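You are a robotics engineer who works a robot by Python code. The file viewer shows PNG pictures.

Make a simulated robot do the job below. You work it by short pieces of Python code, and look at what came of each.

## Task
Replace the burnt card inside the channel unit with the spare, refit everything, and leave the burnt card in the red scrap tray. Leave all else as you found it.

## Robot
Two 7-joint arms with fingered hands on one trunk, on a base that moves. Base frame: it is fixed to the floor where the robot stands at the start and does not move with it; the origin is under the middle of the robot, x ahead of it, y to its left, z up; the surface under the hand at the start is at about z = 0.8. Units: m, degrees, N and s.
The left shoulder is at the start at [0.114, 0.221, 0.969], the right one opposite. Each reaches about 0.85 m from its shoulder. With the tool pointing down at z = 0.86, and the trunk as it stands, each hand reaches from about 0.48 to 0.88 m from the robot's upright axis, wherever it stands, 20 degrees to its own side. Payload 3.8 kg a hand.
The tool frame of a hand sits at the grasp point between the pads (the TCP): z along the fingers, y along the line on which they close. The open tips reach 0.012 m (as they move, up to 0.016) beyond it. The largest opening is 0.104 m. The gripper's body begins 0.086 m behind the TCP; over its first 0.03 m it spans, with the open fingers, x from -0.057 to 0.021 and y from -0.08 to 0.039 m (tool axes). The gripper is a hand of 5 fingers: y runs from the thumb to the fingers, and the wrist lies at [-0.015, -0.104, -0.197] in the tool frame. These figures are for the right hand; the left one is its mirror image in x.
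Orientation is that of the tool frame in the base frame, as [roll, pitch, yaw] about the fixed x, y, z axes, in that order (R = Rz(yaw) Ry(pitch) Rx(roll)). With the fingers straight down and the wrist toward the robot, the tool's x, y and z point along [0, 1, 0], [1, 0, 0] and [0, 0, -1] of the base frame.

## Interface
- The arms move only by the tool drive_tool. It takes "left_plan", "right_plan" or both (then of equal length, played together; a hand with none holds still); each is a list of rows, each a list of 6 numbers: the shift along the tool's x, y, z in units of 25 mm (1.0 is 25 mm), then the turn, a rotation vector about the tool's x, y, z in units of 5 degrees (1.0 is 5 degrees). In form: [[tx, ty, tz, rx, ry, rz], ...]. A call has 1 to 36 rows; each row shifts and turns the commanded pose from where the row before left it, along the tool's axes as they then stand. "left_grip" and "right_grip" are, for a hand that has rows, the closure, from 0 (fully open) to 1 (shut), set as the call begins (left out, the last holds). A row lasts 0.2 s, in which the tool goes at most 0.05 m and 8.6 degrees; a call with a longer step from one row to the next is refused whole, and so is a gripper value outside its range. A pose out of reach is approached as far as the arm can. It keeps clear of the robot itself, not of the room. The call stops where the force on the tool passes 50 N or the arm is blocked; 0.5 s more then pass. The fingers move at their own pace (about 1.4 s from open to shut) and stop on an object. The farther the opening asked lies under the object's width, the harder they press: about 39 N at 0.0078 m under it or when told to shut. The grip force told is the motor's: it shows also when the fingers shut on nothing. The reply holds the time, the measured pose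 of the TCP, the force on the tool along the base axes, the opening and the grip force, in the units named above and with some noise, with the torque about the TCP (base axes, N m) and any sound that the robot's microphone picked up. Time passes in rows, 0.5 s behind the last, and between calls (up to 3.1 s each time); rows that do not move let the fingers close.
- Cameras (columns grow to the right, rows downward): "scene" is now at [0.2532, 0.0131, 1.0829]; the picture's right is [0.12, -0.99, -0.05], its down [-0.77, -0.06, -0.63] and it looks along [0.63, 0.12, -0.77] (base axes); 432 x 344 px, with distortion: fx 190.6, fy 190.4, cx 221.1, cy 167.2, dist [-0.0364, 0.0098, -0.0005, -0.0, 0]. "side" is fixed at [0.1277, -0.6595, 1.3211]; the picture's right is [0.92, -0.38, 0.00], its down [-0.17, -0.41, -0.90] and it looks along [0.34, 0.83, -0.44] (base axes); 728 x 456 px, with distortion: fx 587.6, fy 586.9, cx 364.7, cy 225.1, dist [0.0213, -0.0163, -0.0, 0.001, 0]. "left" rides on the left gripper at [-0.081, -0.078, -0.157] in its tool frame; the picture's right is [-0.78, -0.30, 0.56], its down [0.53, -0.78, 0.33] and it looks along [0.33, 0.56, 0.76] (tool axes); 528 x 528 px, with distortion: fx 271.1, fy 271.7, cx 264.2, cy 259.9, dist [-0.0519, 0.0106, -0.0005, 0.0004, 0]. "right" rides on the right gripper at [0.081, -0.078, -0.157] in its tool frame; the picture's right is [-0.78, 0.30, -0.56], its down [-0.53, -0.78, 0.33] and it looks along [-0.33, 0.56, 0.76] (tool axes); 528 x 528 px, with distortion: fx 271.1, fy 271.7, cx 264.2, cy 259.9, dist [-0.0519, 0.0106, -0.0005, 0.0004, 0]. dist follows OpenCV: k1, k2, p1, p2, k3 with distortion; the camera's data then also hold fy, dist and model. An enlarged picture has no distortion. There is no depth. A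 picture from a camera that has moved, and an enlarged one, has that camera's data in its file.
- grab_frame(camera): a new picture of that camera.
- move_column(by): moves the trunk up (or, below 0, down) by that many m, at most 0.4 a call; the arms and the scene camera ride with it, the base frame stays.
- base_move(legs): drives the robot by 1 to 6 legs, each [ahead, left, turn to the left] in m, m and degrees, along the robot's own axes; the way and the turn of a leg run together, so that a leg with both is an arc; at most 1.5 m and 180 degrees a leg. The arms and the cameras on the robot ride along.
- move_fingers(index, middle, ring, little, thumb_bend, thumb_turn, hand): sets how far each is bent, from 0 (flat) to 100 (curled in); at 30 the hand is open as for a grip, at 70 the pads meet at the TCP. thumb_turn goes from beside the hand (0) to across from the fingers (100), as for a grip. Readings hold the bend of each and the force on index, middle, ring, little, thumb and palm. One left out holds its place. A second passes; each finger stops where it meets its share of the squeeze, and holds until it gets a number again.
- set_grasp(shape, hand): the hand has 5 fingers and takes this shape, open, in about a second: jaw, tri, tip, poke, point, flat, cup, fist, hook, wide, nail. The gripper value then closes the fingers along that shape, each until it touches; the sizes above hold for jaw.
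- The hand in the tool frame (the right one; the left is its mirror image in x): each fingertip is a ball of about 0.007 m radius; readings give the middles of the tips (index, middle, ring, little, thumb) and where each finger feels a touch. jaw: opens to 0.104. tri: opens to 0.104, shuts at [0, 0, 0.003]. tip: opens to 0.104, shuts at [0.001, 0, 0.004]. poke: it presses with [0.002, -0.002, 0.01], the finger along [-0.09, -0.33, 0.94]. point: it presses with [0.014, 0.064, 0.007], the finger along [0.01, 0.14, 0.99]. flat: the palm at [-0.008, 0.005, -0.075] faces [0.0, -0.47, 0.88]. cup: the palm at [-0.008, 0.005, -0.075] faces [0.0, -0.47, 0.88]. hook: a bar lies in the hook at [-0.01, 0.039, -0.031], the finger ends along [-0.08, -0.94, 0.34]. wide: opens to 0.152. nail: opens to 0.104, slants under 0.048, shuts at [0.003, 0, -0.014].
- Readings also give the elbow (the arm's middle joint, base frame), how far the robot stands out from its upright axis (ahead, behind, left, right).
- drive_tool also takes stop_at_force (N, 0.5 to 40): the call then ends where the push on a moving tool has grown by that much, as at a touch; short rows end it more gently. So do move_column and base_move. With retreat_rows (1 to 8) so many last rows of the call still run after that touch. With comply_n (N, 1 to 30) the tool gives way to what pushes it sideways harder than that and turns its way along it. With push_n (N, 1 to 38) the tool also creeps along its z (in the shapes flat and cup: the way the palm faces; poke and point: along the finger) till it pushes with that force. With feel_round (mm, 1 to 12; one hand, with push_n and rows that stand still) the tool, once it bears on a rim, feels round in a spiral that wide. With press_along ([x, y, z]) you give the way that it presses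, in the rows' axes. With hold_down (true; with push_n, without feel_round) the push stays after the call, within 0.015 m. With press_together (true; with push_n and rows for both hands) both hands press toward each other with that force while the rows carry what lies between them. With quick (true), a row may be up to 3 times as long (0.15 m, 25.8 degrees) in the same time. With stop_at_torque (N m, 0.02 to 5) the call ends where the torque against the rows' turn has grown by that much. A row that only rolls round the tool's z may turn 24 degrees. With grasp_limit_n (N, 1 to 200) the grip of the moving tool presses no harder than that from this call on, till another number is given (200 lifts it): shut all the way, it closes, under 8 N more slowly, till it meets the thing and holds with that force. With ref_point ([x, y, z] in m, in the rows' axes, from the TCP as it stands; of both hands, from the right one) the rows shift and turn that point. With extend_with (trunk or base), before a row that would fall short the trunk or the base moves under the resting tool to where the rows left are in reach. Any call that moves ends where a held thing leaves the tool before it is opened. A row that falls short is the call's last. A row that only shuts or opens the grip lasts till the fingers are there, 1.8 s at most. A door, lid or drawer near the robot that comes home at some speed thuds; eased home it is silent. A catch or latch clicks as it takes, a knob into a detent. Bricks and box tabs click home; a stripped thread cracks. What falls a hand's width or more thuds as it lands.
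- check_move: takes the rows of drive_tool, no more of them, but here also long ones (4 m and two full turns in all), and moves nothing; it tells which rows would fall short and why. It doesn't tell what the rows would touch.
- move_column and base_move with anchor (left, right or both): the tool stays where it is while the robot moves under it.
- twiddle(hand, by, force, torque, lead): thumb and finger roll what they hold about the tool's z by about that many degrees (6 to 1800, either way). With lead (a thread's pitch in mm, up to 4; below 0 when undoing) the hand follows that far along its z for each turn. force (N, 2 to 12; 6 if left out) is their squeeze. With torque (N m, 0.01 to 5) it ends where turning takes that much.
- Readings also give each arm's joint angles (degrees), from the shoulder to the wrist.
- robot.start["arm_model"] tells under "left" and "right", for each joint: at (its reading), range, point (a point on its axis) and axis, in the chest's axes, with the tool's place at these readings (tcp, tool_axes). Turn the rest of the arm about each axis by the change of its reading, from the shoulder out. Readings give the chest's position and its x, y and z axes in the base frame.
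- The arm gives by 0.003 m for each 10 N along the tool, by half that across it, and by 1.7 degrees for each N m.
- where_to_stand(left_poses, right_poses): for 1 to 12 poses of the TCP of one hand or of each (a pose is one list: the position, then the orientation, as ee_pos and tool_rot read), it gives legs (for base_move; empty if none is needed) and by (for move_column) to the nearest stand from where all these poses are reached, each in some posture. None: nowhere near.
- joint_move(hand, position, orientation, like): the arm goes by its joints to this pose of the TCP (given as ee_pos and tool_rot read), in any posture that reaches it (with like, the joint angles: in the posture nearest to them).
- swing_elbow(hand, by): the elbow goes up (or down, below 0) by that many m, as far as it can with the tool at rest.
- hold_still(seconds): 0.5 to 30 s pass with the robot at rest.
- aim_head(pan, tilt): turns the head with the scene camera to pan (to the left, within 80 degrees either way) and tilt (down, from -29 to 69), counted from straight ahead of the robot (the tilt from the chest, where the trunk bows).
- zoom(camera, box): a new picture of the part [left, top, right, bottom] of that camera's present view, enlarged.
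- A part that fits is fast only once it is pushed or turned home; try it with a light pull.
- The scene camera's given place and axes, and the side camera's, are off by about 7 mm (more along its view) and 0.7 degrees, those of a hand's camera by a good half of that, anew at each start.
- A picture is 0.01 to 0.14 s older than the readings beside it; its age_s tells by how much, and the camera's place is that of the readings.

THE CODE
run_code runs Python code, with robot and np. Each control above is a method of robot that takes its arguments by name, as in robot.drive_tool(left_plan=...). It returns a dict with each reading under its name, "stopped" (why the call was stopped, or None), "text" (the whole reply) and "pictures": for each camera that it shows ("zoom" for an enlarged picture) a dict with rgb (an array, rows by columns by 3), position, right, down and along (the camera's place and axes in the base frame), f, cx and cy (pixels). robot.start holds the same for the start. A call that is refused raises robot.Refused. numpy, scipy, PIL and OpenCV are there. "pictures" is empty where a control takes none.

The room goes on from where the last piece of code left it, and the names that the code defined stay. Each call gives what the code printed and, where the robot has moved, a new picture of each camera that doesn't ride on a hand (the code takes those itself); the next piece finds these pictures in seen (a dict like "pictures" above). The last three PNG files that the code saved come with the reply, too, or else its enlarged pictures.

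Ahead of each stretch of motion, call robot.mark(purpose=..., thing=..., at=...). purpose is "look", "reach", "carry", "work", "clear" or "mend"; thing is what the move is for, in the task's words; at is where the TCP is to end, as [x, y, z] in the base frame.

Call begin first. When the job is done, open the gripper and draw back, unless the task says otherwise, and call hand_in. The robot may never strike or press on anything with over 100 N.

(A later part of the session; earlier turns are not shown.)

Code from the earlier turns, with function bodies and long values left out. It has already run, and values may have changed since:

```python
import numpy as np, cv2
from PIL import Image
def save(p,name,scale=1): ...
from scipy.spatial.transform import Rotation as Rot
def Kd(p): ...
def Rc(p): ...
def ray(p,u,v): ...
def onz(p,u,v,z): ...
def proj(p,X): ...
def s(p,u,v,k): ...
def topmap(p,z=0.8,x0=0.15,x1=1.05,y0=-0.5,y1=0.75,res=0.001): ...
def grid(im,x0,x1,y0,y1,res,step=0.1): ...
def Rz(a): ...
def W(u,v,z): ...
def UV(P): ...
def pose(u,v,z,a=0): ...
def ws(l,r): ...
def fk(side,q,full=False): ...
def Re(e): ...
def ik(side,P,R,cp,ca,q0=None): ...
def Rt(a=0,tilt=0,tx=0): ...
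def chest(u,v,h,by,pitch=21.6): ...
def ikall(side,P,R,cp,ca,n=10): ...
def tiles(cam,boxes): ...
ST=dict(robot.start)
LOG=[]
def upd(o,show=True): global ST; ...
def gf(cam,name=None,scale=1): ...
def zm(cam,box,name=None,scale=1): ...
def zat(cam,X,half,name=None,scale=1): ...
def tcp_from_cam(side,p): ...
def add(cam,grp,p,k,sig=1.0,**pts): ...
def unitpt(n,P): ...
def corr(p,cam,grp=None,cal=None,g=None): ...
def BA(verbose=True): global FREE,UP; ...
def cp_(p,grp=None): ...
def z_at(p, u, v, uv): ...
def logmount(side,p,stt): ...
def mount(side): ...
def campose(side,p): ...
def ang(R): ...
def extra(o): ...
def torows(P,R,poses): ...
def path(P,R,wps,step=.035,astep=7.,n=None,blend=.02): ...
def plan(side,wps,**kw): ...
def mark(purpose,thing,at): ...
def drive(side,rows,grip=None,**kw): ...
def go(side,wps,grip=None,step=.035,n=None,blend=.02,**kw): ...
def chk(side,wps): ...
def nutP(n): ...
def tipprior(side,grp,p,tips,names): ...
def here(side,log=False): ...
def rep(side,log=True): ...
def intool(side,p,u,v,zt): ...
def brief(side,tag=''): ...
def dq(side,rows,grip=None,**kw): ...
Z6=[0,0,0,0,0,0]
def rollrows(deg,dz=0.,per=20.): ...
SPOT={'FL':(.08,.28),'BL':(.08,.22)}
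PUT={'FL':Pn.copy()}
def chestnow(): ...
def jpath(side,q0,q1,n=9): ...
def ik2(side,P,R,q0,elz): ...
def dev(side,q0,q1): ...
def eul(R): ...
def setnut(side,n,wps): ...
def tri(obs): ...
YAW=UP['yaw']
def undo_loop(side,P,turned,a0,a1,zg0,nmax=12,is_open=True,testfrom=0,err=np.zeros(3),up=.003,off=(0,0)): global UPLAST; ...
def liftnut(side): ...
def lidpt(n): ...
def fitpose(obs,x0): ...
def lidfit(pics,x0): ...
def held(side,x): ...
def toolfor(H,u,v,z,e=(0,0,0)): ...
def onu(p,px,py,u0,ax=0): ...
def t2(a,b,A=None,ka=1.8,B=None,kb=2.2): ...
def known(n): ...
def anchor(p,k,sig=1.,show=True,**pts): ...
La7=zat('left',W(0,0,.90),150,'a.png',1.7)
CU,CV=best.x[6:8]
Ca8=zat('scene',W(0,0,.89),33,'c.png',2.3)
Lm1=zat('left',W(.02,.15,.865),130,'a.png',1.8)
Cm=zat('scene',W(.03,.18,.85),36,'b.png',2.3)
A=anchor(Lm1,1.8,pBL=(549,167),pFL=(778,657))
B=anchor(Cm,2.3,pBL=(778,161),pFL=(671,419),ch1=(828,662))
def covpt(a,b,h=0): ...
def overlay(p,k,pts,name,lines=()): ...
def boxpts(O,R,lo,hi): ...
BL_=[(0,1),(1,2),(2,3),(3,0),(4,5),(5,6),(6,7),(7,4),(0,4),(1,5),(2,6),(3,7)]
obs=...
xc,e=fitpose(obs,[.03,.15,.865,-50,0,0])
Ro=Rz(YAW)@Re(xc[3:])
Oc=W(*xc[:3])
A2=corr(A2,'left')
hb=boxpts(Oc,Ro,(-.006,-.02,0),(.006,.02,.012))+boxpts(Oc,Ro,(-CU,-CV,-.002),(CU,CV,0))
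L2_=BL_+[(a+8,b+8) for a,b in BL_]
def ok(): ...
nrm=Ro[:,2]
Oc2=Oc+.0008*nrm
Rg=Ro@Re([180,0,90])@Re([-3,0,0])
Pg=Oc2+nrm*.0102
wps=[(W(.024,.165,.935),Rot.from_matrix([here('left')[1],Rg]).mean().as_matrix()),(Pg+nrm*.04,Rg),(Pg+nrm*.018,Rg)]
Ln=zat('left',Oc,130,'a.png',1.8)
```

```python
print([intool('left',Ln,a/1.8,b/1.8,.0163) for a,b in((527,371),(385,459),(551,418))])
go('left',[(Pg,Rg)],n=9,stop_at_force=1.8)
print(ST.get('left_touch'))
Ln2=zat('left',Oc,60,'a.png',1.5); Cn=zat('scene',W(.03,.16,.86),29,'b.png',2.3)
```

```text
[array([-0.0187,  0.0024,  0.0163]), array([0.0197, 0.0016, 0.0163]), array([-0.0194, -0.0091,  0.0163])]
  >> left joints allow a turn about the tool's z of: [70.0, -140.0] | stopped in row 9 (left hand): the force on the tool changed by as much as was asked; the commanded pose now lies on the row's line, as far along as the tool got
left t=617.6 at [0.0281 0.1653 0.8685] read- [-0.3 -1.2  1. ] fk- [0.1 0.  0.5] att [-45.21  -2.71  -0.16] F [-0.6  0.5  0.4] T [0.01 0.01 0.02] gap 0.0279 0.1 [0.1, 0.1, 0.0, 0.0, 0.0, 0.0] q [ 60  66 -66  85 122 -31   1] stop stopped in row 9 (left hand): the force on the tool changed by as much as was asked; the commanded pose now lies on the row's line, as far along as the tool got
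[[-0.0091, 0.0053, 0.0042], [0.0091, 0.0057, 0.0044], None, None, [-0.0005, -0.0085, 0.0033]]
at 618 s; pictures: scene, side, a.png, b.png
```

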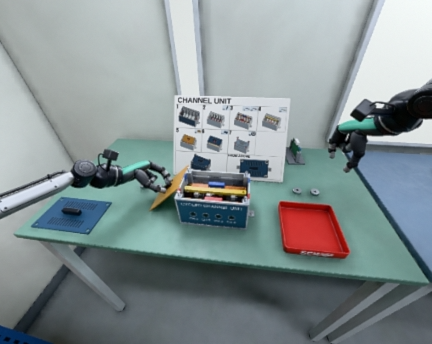

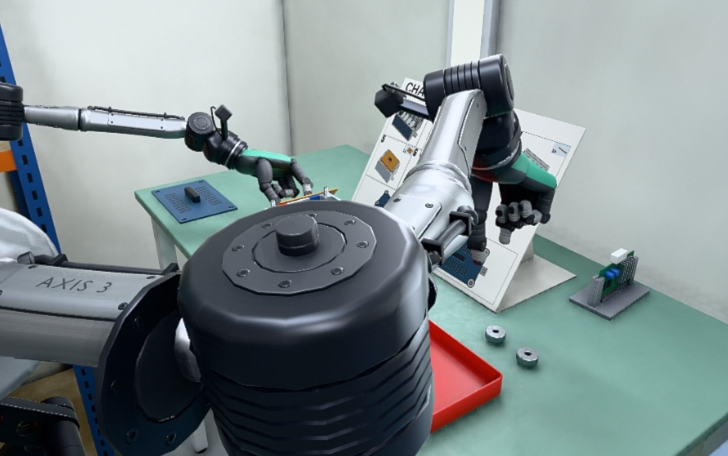

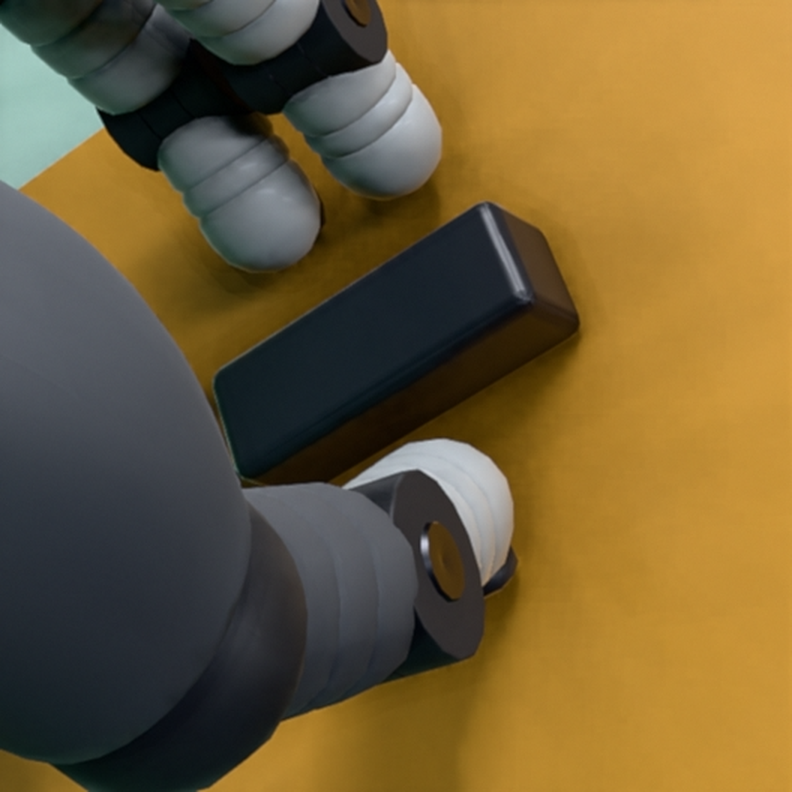

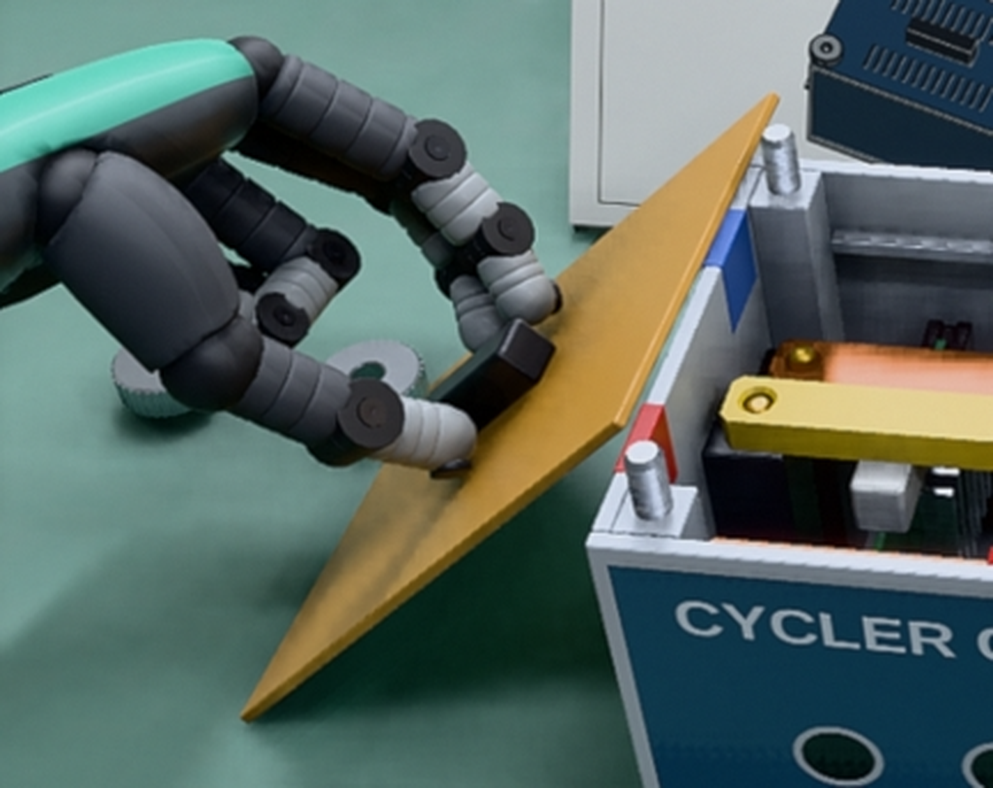

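```python
def upd(o,show=True):
    global ST
    ST={**{k:v for k,v in ST.items() if 'touch' not in k},**{k:v for k,v in o.items() if k!='pictures'}}; LOG.append({k:v for k,v in o.items() if k!='pictures'})
    if show: print(o['text'])
    return o
dq('left',[[0,-.04,.03,0,0,0],Z6,Z6],grip=1.0,grasp_limit_n=16); Pn,Rn,F,T=brief('left','grip'); print(ST['left_finger forces'],ST['left_fingertips'],ST.get('left_touch'))
Ln2=zat('left',Oc,60,'a.png',1.5); Cn=zat('scene',W(.03,.16,.86),29,'b.png',2.3); Ln3=gf('left','c.png',1.6)
```

```text
grip t=618.7 [0.0268 0.1656 0.8684] [-45.23  -2.74  -0.21] F [ 0.3  1.1 -0.3] Tz -0.02 gap 0.0087 0.6 1.5 [ 60  67 -65  85 122 -31   1] 
[0.6, 1.3, 0.0, 0.1, 1.5, 0.0] [[-0.0088, 0.0127, 0.0039], [0.0097, 0.0107, 0.0035], [0.0254, -0.0069, -0.0553], [0.0363, -0.0083, -0.0615], [-0.0009, -0.0144, 0.0031]] [[-0.0094, 0.0053, 0.0038], [0.0094, 0.0053, 0.004], None, None, [0.0001, -0.0091, 0.0049]]
at 619 s; pictures: scene, side, a.png, b.png, c.png
```

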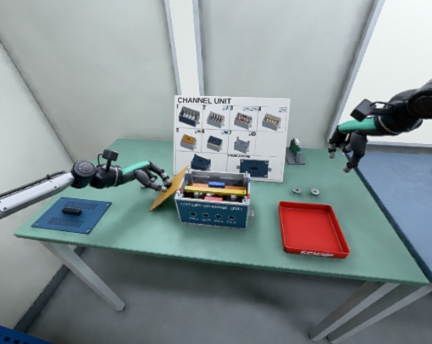

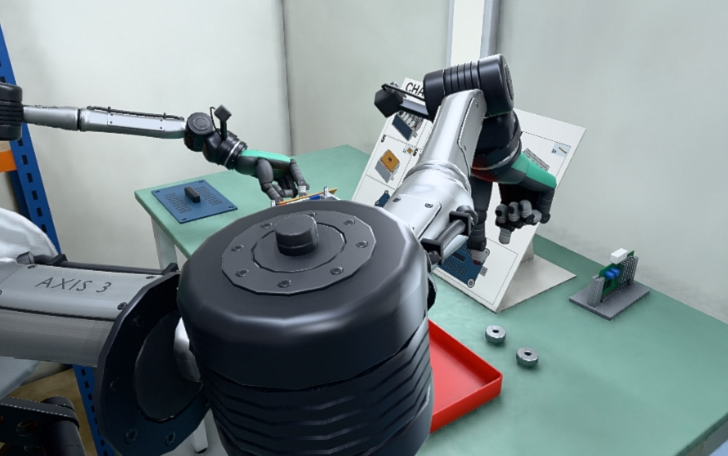

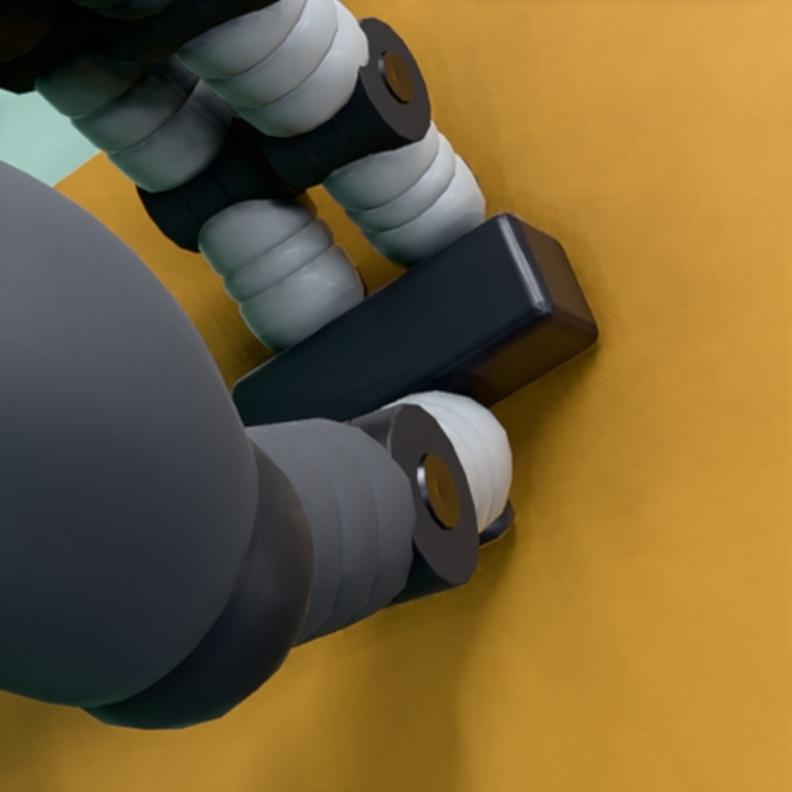

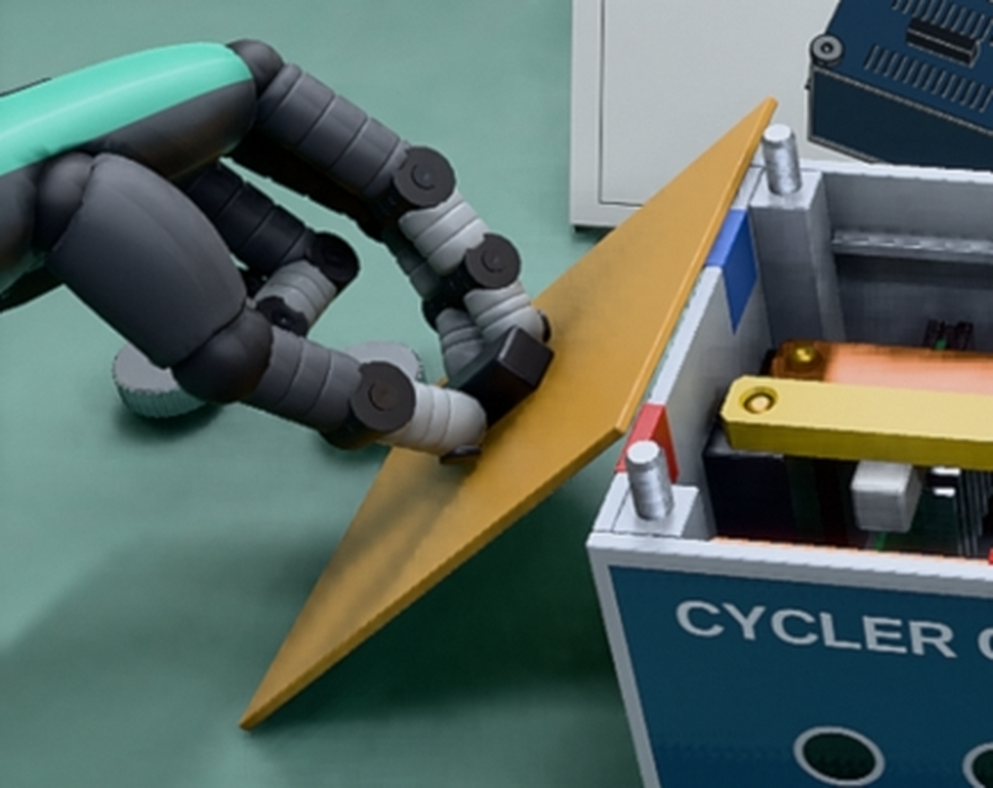

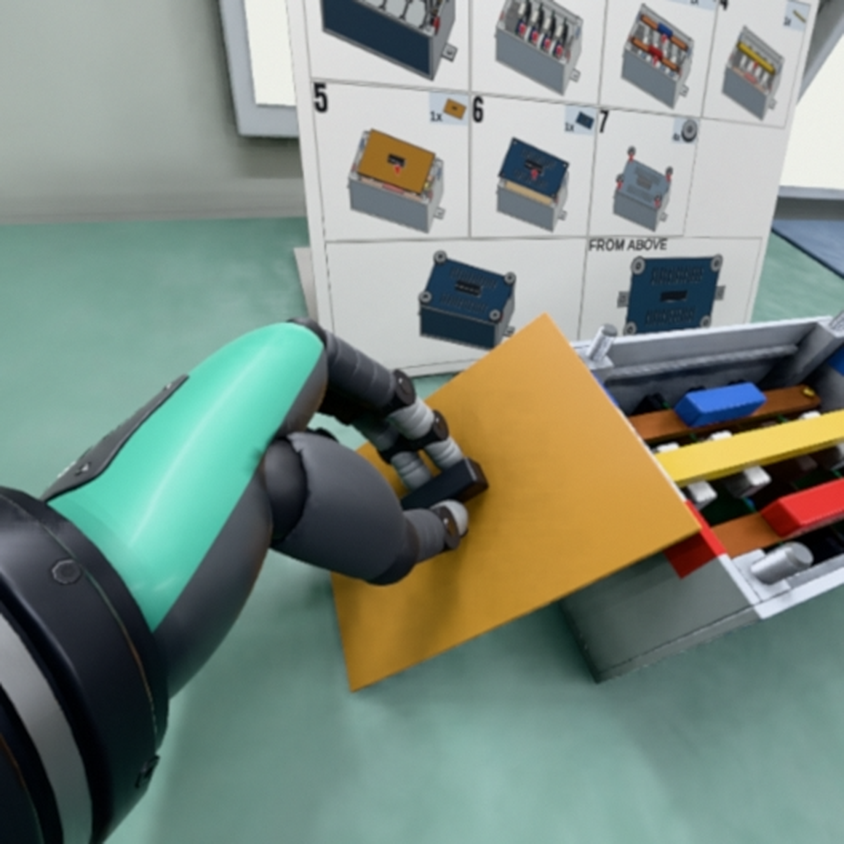

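```python
x2=xc.copy(); x2[:3]=UV(Oc2)+[-.0015,0,0]
H=held('left',x2); print(H[0])
wps=[toolfor(H,x2[0],.1525,.868,(-50,0,-2)),toolfor(H,x2[0],.156,.888,(-49,0,-2))]
mark('mend','inner cover',wps[-1][0])
Pn,Rn=here('left')
rows=[Z6,Z6]+torows(Pn,Rn,path(Pn,Rn,wps,step=.005,astep=2,blend=.003))
drive('left',rows,stop_at_force=6); ok(); print(ST['left_fingertips'],ST.get('left_touch'))
Ln2=zat('left',here('left')[0],60,'a.png',1.5); Cn=zat('scene',W(.03,.17,.87),33,'b.png',2.3); Ln3=gf('left','c.png',1.6)
```

```text
[ 0.0002 -0.0011  0.0114]
  >> left_touch: [[-0.0096, 0.0051, 0.0031], [0.0092, 0.0043, 0.004], -, -, [0.0002, -0.0095, 0.0026]] | left joints allow a turn about the tool's z of: [70.0, -140.0]
left t=621.3 at [0.0257 0.1638 0.8963] read- [1.  0.4 0. ] fk- [ 0.7  0.6 -0.8] att [-48.98  -1.77   0.06] F [-0.  -0.1 -1. ] T [ 0.03 -0.02  0.06] gap 0.0077 15.9 [8.2, 7.3, 0.1, 0.0, 15.4, 0.0] q [ 60  68 -63  86 125 -34   3] stop None
[[-0.0094, 0.0087, 0.0029], [0.0093, 0.0092, 0.0041], [0.0249, -0.0056, -0.0649], [0.0369, -0.0047, -0.07], [-0.0006, -0.0141, 0.0029]] [[-0.0096, 0.0051, 0.0031], [0.0092, 0.0043, 0.004], None, None, [0.0002, -0.0095, 0.0026]]
at 621 s; pictures: scene, side, a.png, b.png, c.png
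```

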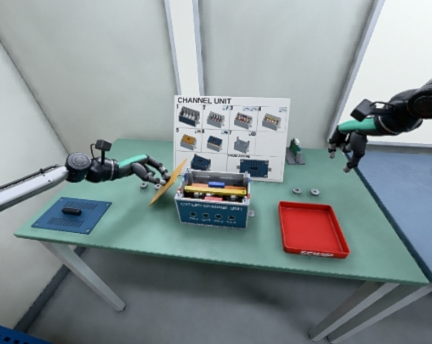

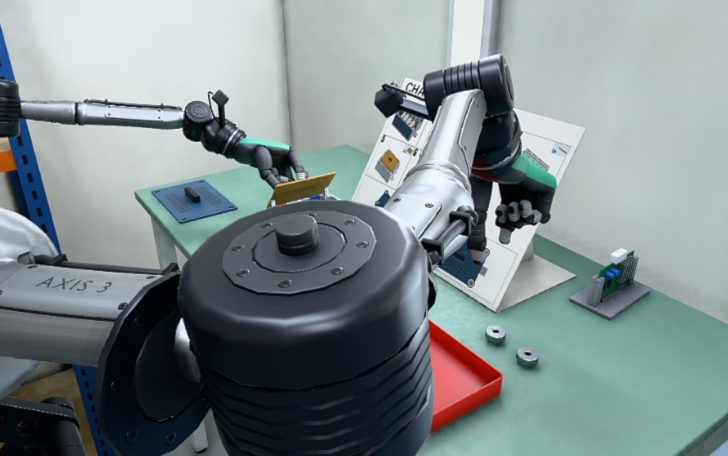

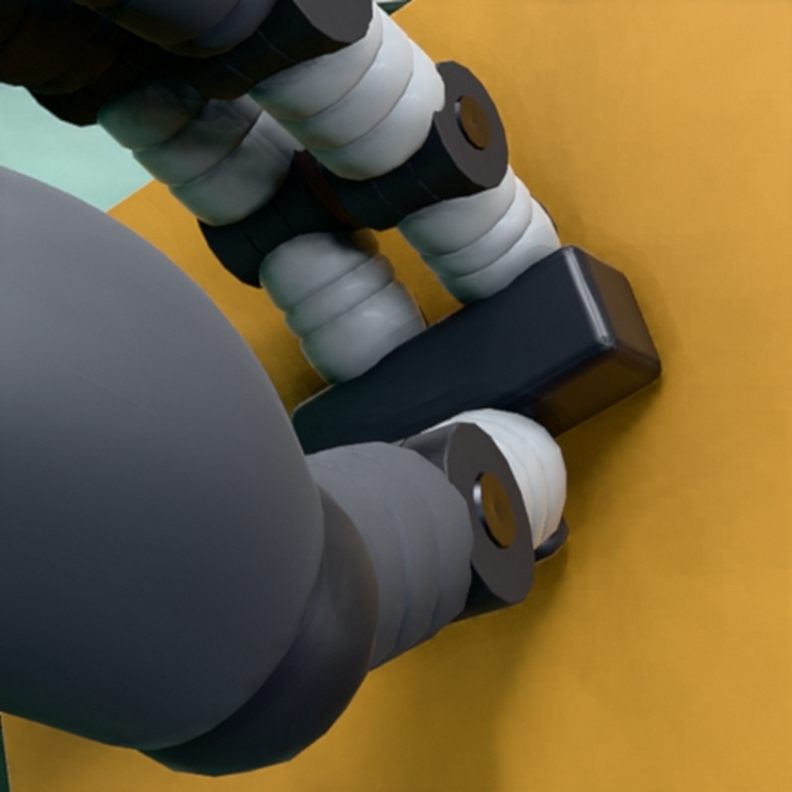

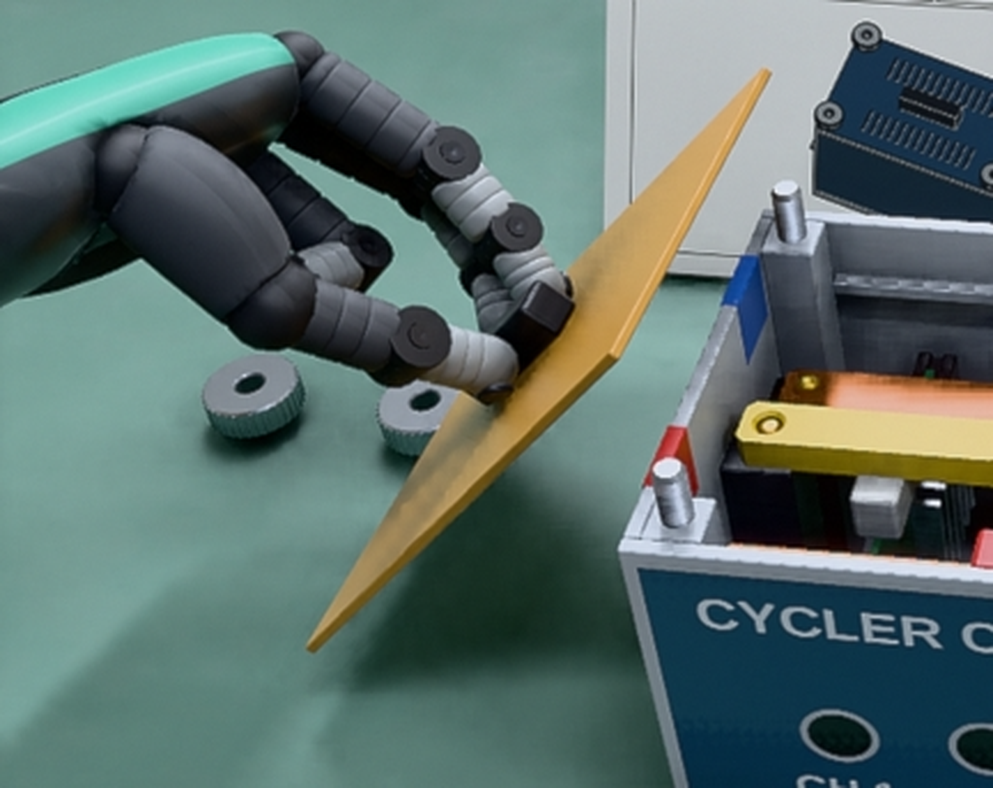

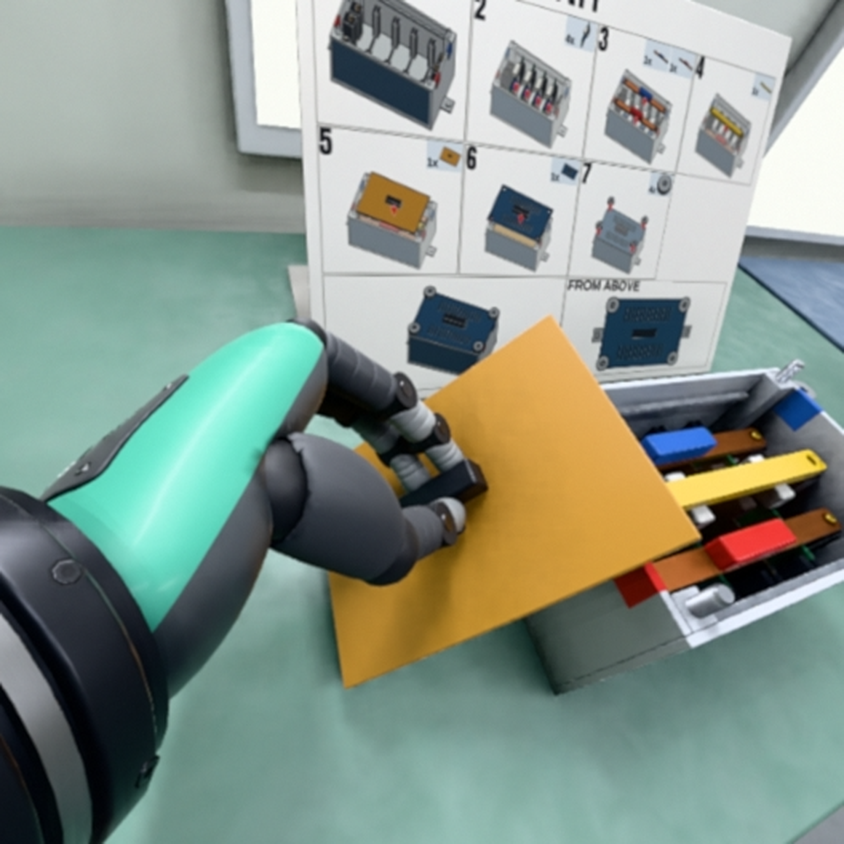

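```python
Ln3c=cp_(Ln3); Bn=anchor(Cn,2.3,pBL=(786,190),pFL=(669,470),ch1=(839,735))
obs=[(Ln3c,1.6,covpt(1,-1),550,316),(Ln3c,1.6,covpt(-1,-1),697,538),(Ln3c,1.6,covpt(-1,1),345,687),(Bn,2.3,covpt(1,-1),764,68),(Bn,2.3,covpt(-1,-1),607,353),(Bn,2.3,covpt(-1,1),307,647)]
xc,e=fitpose(obs,[.026,.156,.888,-49,0,-2]); print(xc,e); H=held('left',xc); print(H[0],Rot.from_matrix(H[1]@Re([180,0,90])).as_euler('xyz',degrees=True))
u,v=SPOT['cover']
wps=[toolfor(H,.035,.215,.89,(-25,0,-1)),toolfor(H,.048,.30,.865),toolfor(H,u,v,.84),toolfor(H,u,v,.814)]
chk('left',wps)
mark('carry','inner cover',toolfor(H,u,v,.8025)[0])
go('left',wps,blend=.025,step=.02); ok()
Ln4=gf('left','c.png',1.6)
```

```text
anchor before [ 0.   0.1 -0.4 -0.   0.5  0.5] after [ 0.  -0.  -0.4 -0.2  0.4  0.3] [-0.1 -0.   0.1] [-0.01  0.    0.  ]
[  0.0233   0.1546   0.8875 -48.6369  -0.0872  -2.7407] 1.21
[ 0.0005 -0.0027  0.0127] [3.2163 0.286  0.5871]
every row is in reach
left fingertips at the last pose, as now bent (base frame): [[0.382, 0.571, 0.823], [0.378, 0.588, 0.823], [0.357, 0.6, 0.891], [0.354, 0.612, 0.896], [0.358, 0.574, 0.823]]
  >> left_touch: [[-0.0101, 0.0048, 0.0038], [0.0088, 0.0055, 0.004], -, -, [0.0004, -0.009, 0.0021]] | left joints allow a turn about the tool's z of: [20.0, -100.0]
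left t=625.1 at [0.0692 0.4281 0.827 ] read- [0.  0.6 0.5] fk- [-0.9 -2.9  0.2] att [-0.22 -3.18  0.47] F [-0.4 -0.8 -0.3] T [-0.01 -0.01 -0.02] gap 0.0077 16.1 [8.9, 6.9, 0.0, 0.1, 15.8, 0.0] q [ 72  60 -70  53  91 -40 -13] stop None
at 625 s; pictures: scene, side, c.png
```

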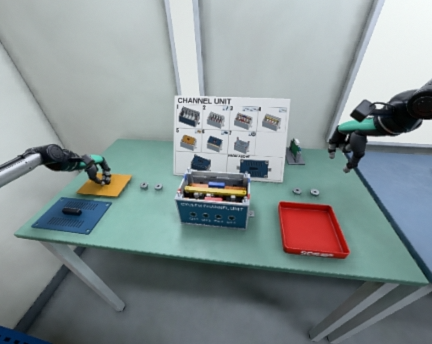

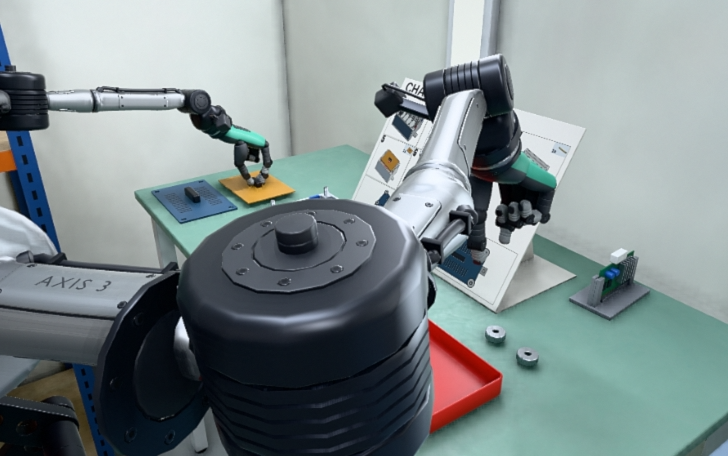

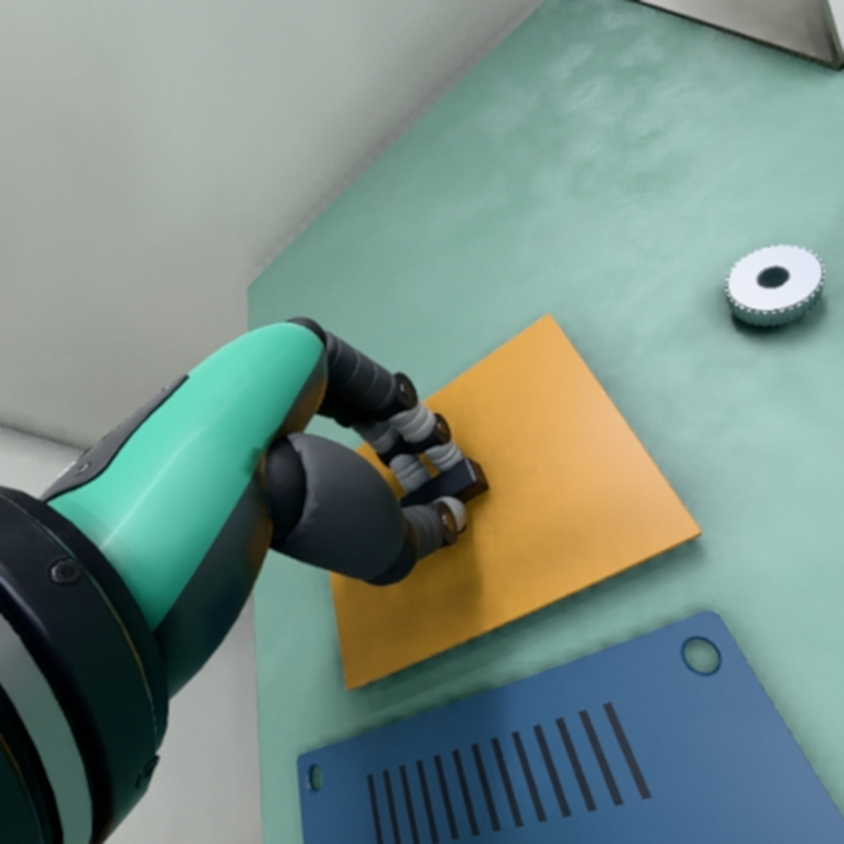

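```python
dq('left',[[0,0,.14,0,0,0]]*2+[[0,0,.07,0,0,0]]*6,stop_at_force=3); Pn,Rn,F,T=brief('left','touch'); PUT['cover']=(Pn,Rn)
Ci=zat('scene',W(0,0,.885),30,'a.png',2.4)
Ci2=zat('scene',W(0,0,.885),29); 
A=anchor(Lm1,1.8,pBL=(549,167),pFL=(778,657)); B=anchor(Ca8,2.3,pBL=(201,117),pBR=(887,163),pFL=(79,400),pFR=(878,463),ch1=(254,667),ch2=(404,680),ch3=(555,695),ch4=(709,709))
for n,a,b in (('pinY L',(719,392),(183,353)),('pinB L',(678,287),(224,311)),('Y top near-left',(695,425),(153,368)),('Y top far-left',(682,374),(166,333)),('blue far-left top',(885,127),(443,281)),('blue near-left top',(912,168),(436,314)),('tab1 near left top',(862,402),(266,437)),('tab1 near right top',(915,382),(311,440))):
    print(n,*t2(a,b,A,1.8,B,2.3))
print('pin red L',[UV(onz(A,811/1.8,545/1.8,z)) for z in (.875,.878)])
Cc_=anchor(La7,1.7,pBR=(641,17),pFL=(168,778))
for n,a,b in (('pinY R',(777,256),(853,406)),('pinB R',(724,184),(853,362))): print(n,*t2(a,b,Cc_,1.7,B,2.3))
print('pin red R',[UV(onz(Cc_,872/1.7,394/1.7,z)) for z in (.875,.878)])
```

```text
>> stopped in row 7 (left hand): the force on the tool changed by as much as was asked; the commanded pose now lies on the row's line, as far along as the tool got
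touch t=627.1 [0.0709 0.4279 0.8157] [-0.09 -3.17  0.53] F [ 1.  -0.   1.5] Tz -0.02 gap 0.0077 9.2 15.5 [ 70  59 -70  51  91 -39 -14] stopped in row 7 (left hand): the force on the tool changed by as much as was asked; the commanded pose now lies on the row's line, as far along as the tool got
anchor before [-3.8 -2.9 -5.7 -6.5] after [-0.2  0.2 -0.1 -0.4] [1.4 0.9 0.1] [ 0.07 -0.1   0.01]
anchor before [-0.6  0.6  0.9  0.4  0.8 -0.1  0.7  0.3 -0.   0.3 -0.2  0.7  0.1  0.3  0.1  0.4] after [-0.8  0.3  0.6  0.1  0.6 -0.4  0.4 -0.1 -0.1 -0.  -0.4  0.3 -0.1 -0.1 -0.2 -0.1] [-0.1 -0.2  0.2] [ 0.01  0.02 -0.01]
pinY L [0.0004 0.0833 0.8937] [0.0, 0.0]
pinB L [0.032  0.0828 0.8789] [0.2, 0.2]
Y top near-left [-0.0028  0.0912  0.8908] [0.6, 0.6]
Y top far-left [0.0076 0.0893 0.8933] [0.4, 0.4]
blue far-left top [0.0382 0.0243 0.8897] [0.1, 0.1]
blue near-left top [0.0277 0.0245 0.8876] [0.1, 0.1]
tab1 near left top [-0.0105  0.0602  0.878 ] [0.9, 0.9]
tab1 near right top [-0.0114  0.0487  0.8791] [0.7, 0.7]
pin red L [array([-0.0319,  0.0838,  0.875 ]), array([-0.0323,  0.0833,  0.878 ])]
anchor before [-1.1 -1.1  2.  -4.6] after [-0.4  0.1  0.4 -0.3] [ 1.1  0.3 -0.8] [-0.05 -0.07 -0.01]
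pinY R [ 0.0006 -0.0834  0.8932] [0.3, 0.3]
pinB R [ 0.0341 -0.0834  0.8756] [0.3, 0.3]
pin red R [array([-0.0309, -0.0837,  0.875 ]), array([-0.0317, -0.0836,  0.878 ])]
at 627 s; pictures: scene, side, a.png
```

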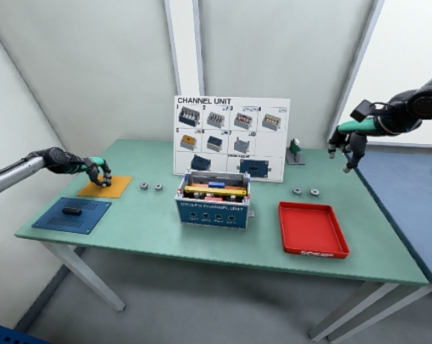

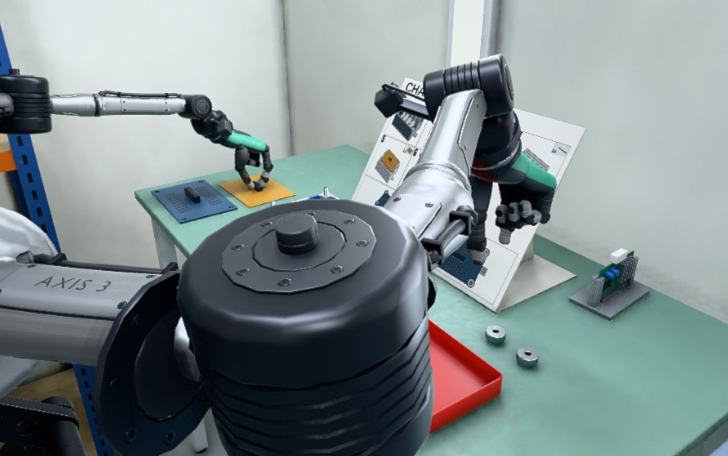

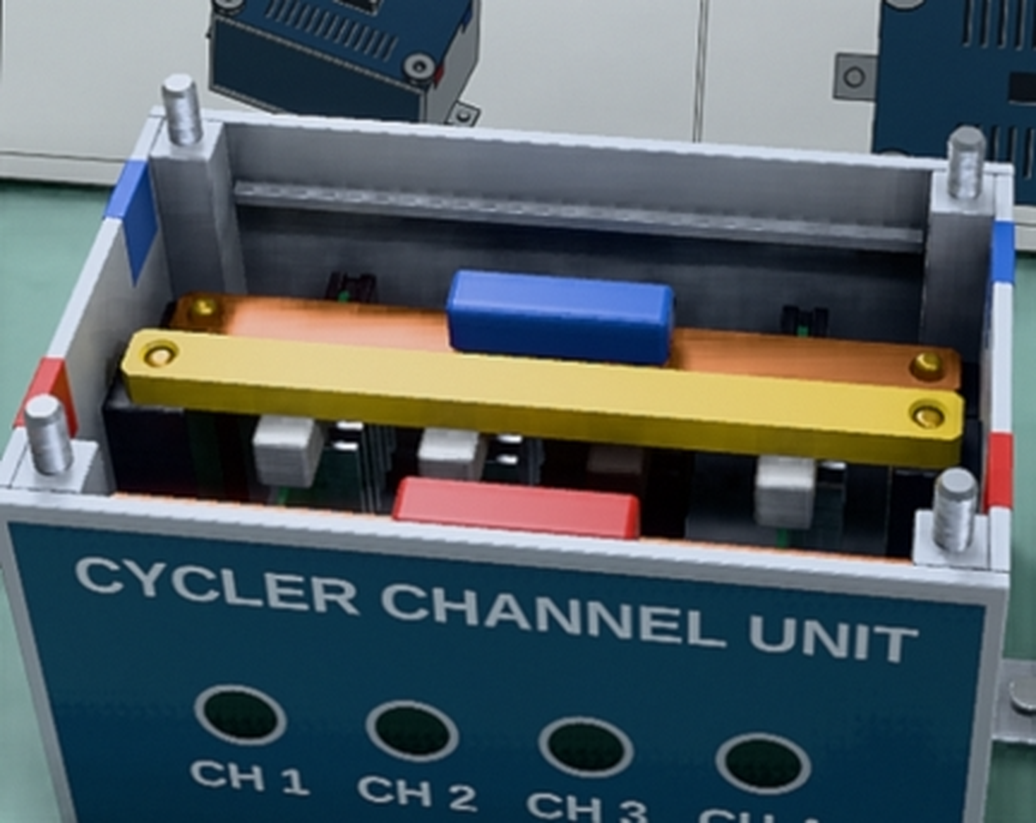

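```python
L2c=cp_(Ln2); Pc_,Rc2=campose('left',Ln2)
for n,a,b in (('thumb IP disc',(494,510),(421,339)),('index DIP disc',(474,121),(515,227)),('thumb nail tip',(566,522),(511,388))):
    X,e=tri([s(L2c,*a,1.5),s(Bn,*b,2.3)]); print(n,Rc2.T@(X-Pc_),e)
L3c=cp_(Ln3)
for n,a,b in (('index PIP disc',(404,390),(455,152)),('thumb MCP',(404,555),(272,315))):
    X,e=tri([s(L3c,*a,1.6),s(Bn,*b,2.3)]); print(n,Rc2.T@(X-Pc_),e)
B=anchor(Ci,2.4,pBL=(177,83),pBR=(967,136),pFL=(42,406),pFR=(958,482),ch1=(240,715),ch2=(412,731),ch3=(586,747),ch4=(763,764),show=False)
k=2.4
print('Y near face',onu(B,540/k,389/k,-.007),onu(B,540/k,432/k,-.007),'far edge',onu(B,540/k,358/k,.007))
print('blue near face top',onu(B,560/k,318/k,.025),'far edge',onu(B,560/k,277/k,.039),'ends',onu(B,447/k,315/k,.025),onu(B,670/k,328/k,.025))
print('red far edge',onu(B,520/k,484/k,-.025),onu(B,400/k,478/k,-.025),onu(B,637/k,494/k,-.025))
print('tab4 front face',onu(B,757/k,490/k,-.015),onu(B,812/k,527/k,-.015))
print('ledge',onu(B,600/k,205/k,.059),onu(B,600/k,215/k,.055))
```

```text
thumb IP disc [-0.0083 -0.0238 -0.0171] [0.6, 0.6]
index DIP disc [-0.018   0.0168 -0.0112] [0.4, 0.4]
thumb nail tip [-0.0028 -0.018   0.0095] [1.0, 1.0]
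index PIP disc [-0.0175  0.0279 -0.0339] [0.7, 0.7]
thumb MCP [-0.0069 -0.0393 -0.0503] [0.0, 0.0]
Y near face [-0.007  -0.0019  0.8994] [-0.007  -0.0015  0.8866] far edge [0.007  0.0003 0.8948]
blue near face top [ 0.025  -0.0013  0.8899] far edge [0.039  0.0007 0.8894] ends [0.025  0.0243 0.8882] [ 0.025  -0.0259  0.8894]
red far edge [-0.025  -0.0001  0.8894] [-0.025   0.0253  0.8883] [-0.025  -0.0245  0.8893]
tab4 front face [-0.015  -0.0487  0.8827] [-0.015  -0.0605  0.8728]
ledge [ 0.059  -0.0059  0.8944] [ 0.055  -0.0064  0.8948]
at 627 s; pictures: none, as the robot has not moved
```

```python
mark('clear','inner cover',W(.07,.428,.88))
Pn,Rn=here('left'); RY=Rt(0)@Re([-3,0,0])
drive('left',[Z6]+torows(Pn,Rn,path(Pn,Rn,[(Pn+[0,0,.035],Rn)],n=3)),grip=0.72); ok()
mark('reach','yellow bar',W(0,0,.893))
go('left',[(W(.06,.38,.93),RY),(W(.02,.15,.975),RY),(W(0,.01,.965),RY),(W(0,0,.925),RY)],grip=0.78,blend=.03); ok()
print(ST['left_fingertips'])
Ly=gf('left','a.png',1.6); Ly1=zat('left',W(0,-.035,.89),100,'b.png',1.8); Cy=zat('scene',W(0,0,.89),30,'c.png',2.4)
```

```text
>> left joints allow a turn about the tool's z of: [30.0, -100.0]
left t=629.3 at [0.0692 0.4284 0.8503] read- [-0.9  0.3  0.6] fk- [-1.1 -1.   0.5] att [-0.01 -3.19  0.52] F [0.3 0.3 0.8] T [-0.02  0.01  0.01] gap 0.0274 0.1 [0.1, 0.0, 0.1, 0.0, 0.0, 0.0] q [ 73  62 -69  55  89 -43 -11] stop None
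  >> left joints allow a turn about the tool's z of: [170.0, -130.0]
left t=633.0 at [0.0005 0.0001 0.9267] read- [-0.1 -0.7 -0.7] fk- [-0.7 -1.8 -0. ] att [ 0.01 -3.34  0.13] F [-0.2  0.  -0.1] T [-0.02  0.02  0.01] gap 0.0213 0.1 [0.1, 0.0, 0.1, 0.0, 0.0, 0.0] q [ 84  42 -79 108  44 -78  67] stop None
[[-0.0083, 0.0193, 0.0046], [0.0078, 0.0188, 0.0045], [0.0253, -0.0069, -0.0562], [0.0369, -0.0089, -0.0619], [-0.0003, -0.0194, 0.0038]]
at 633 s; pictures: scene, side, a.png, b.png, c.png
```

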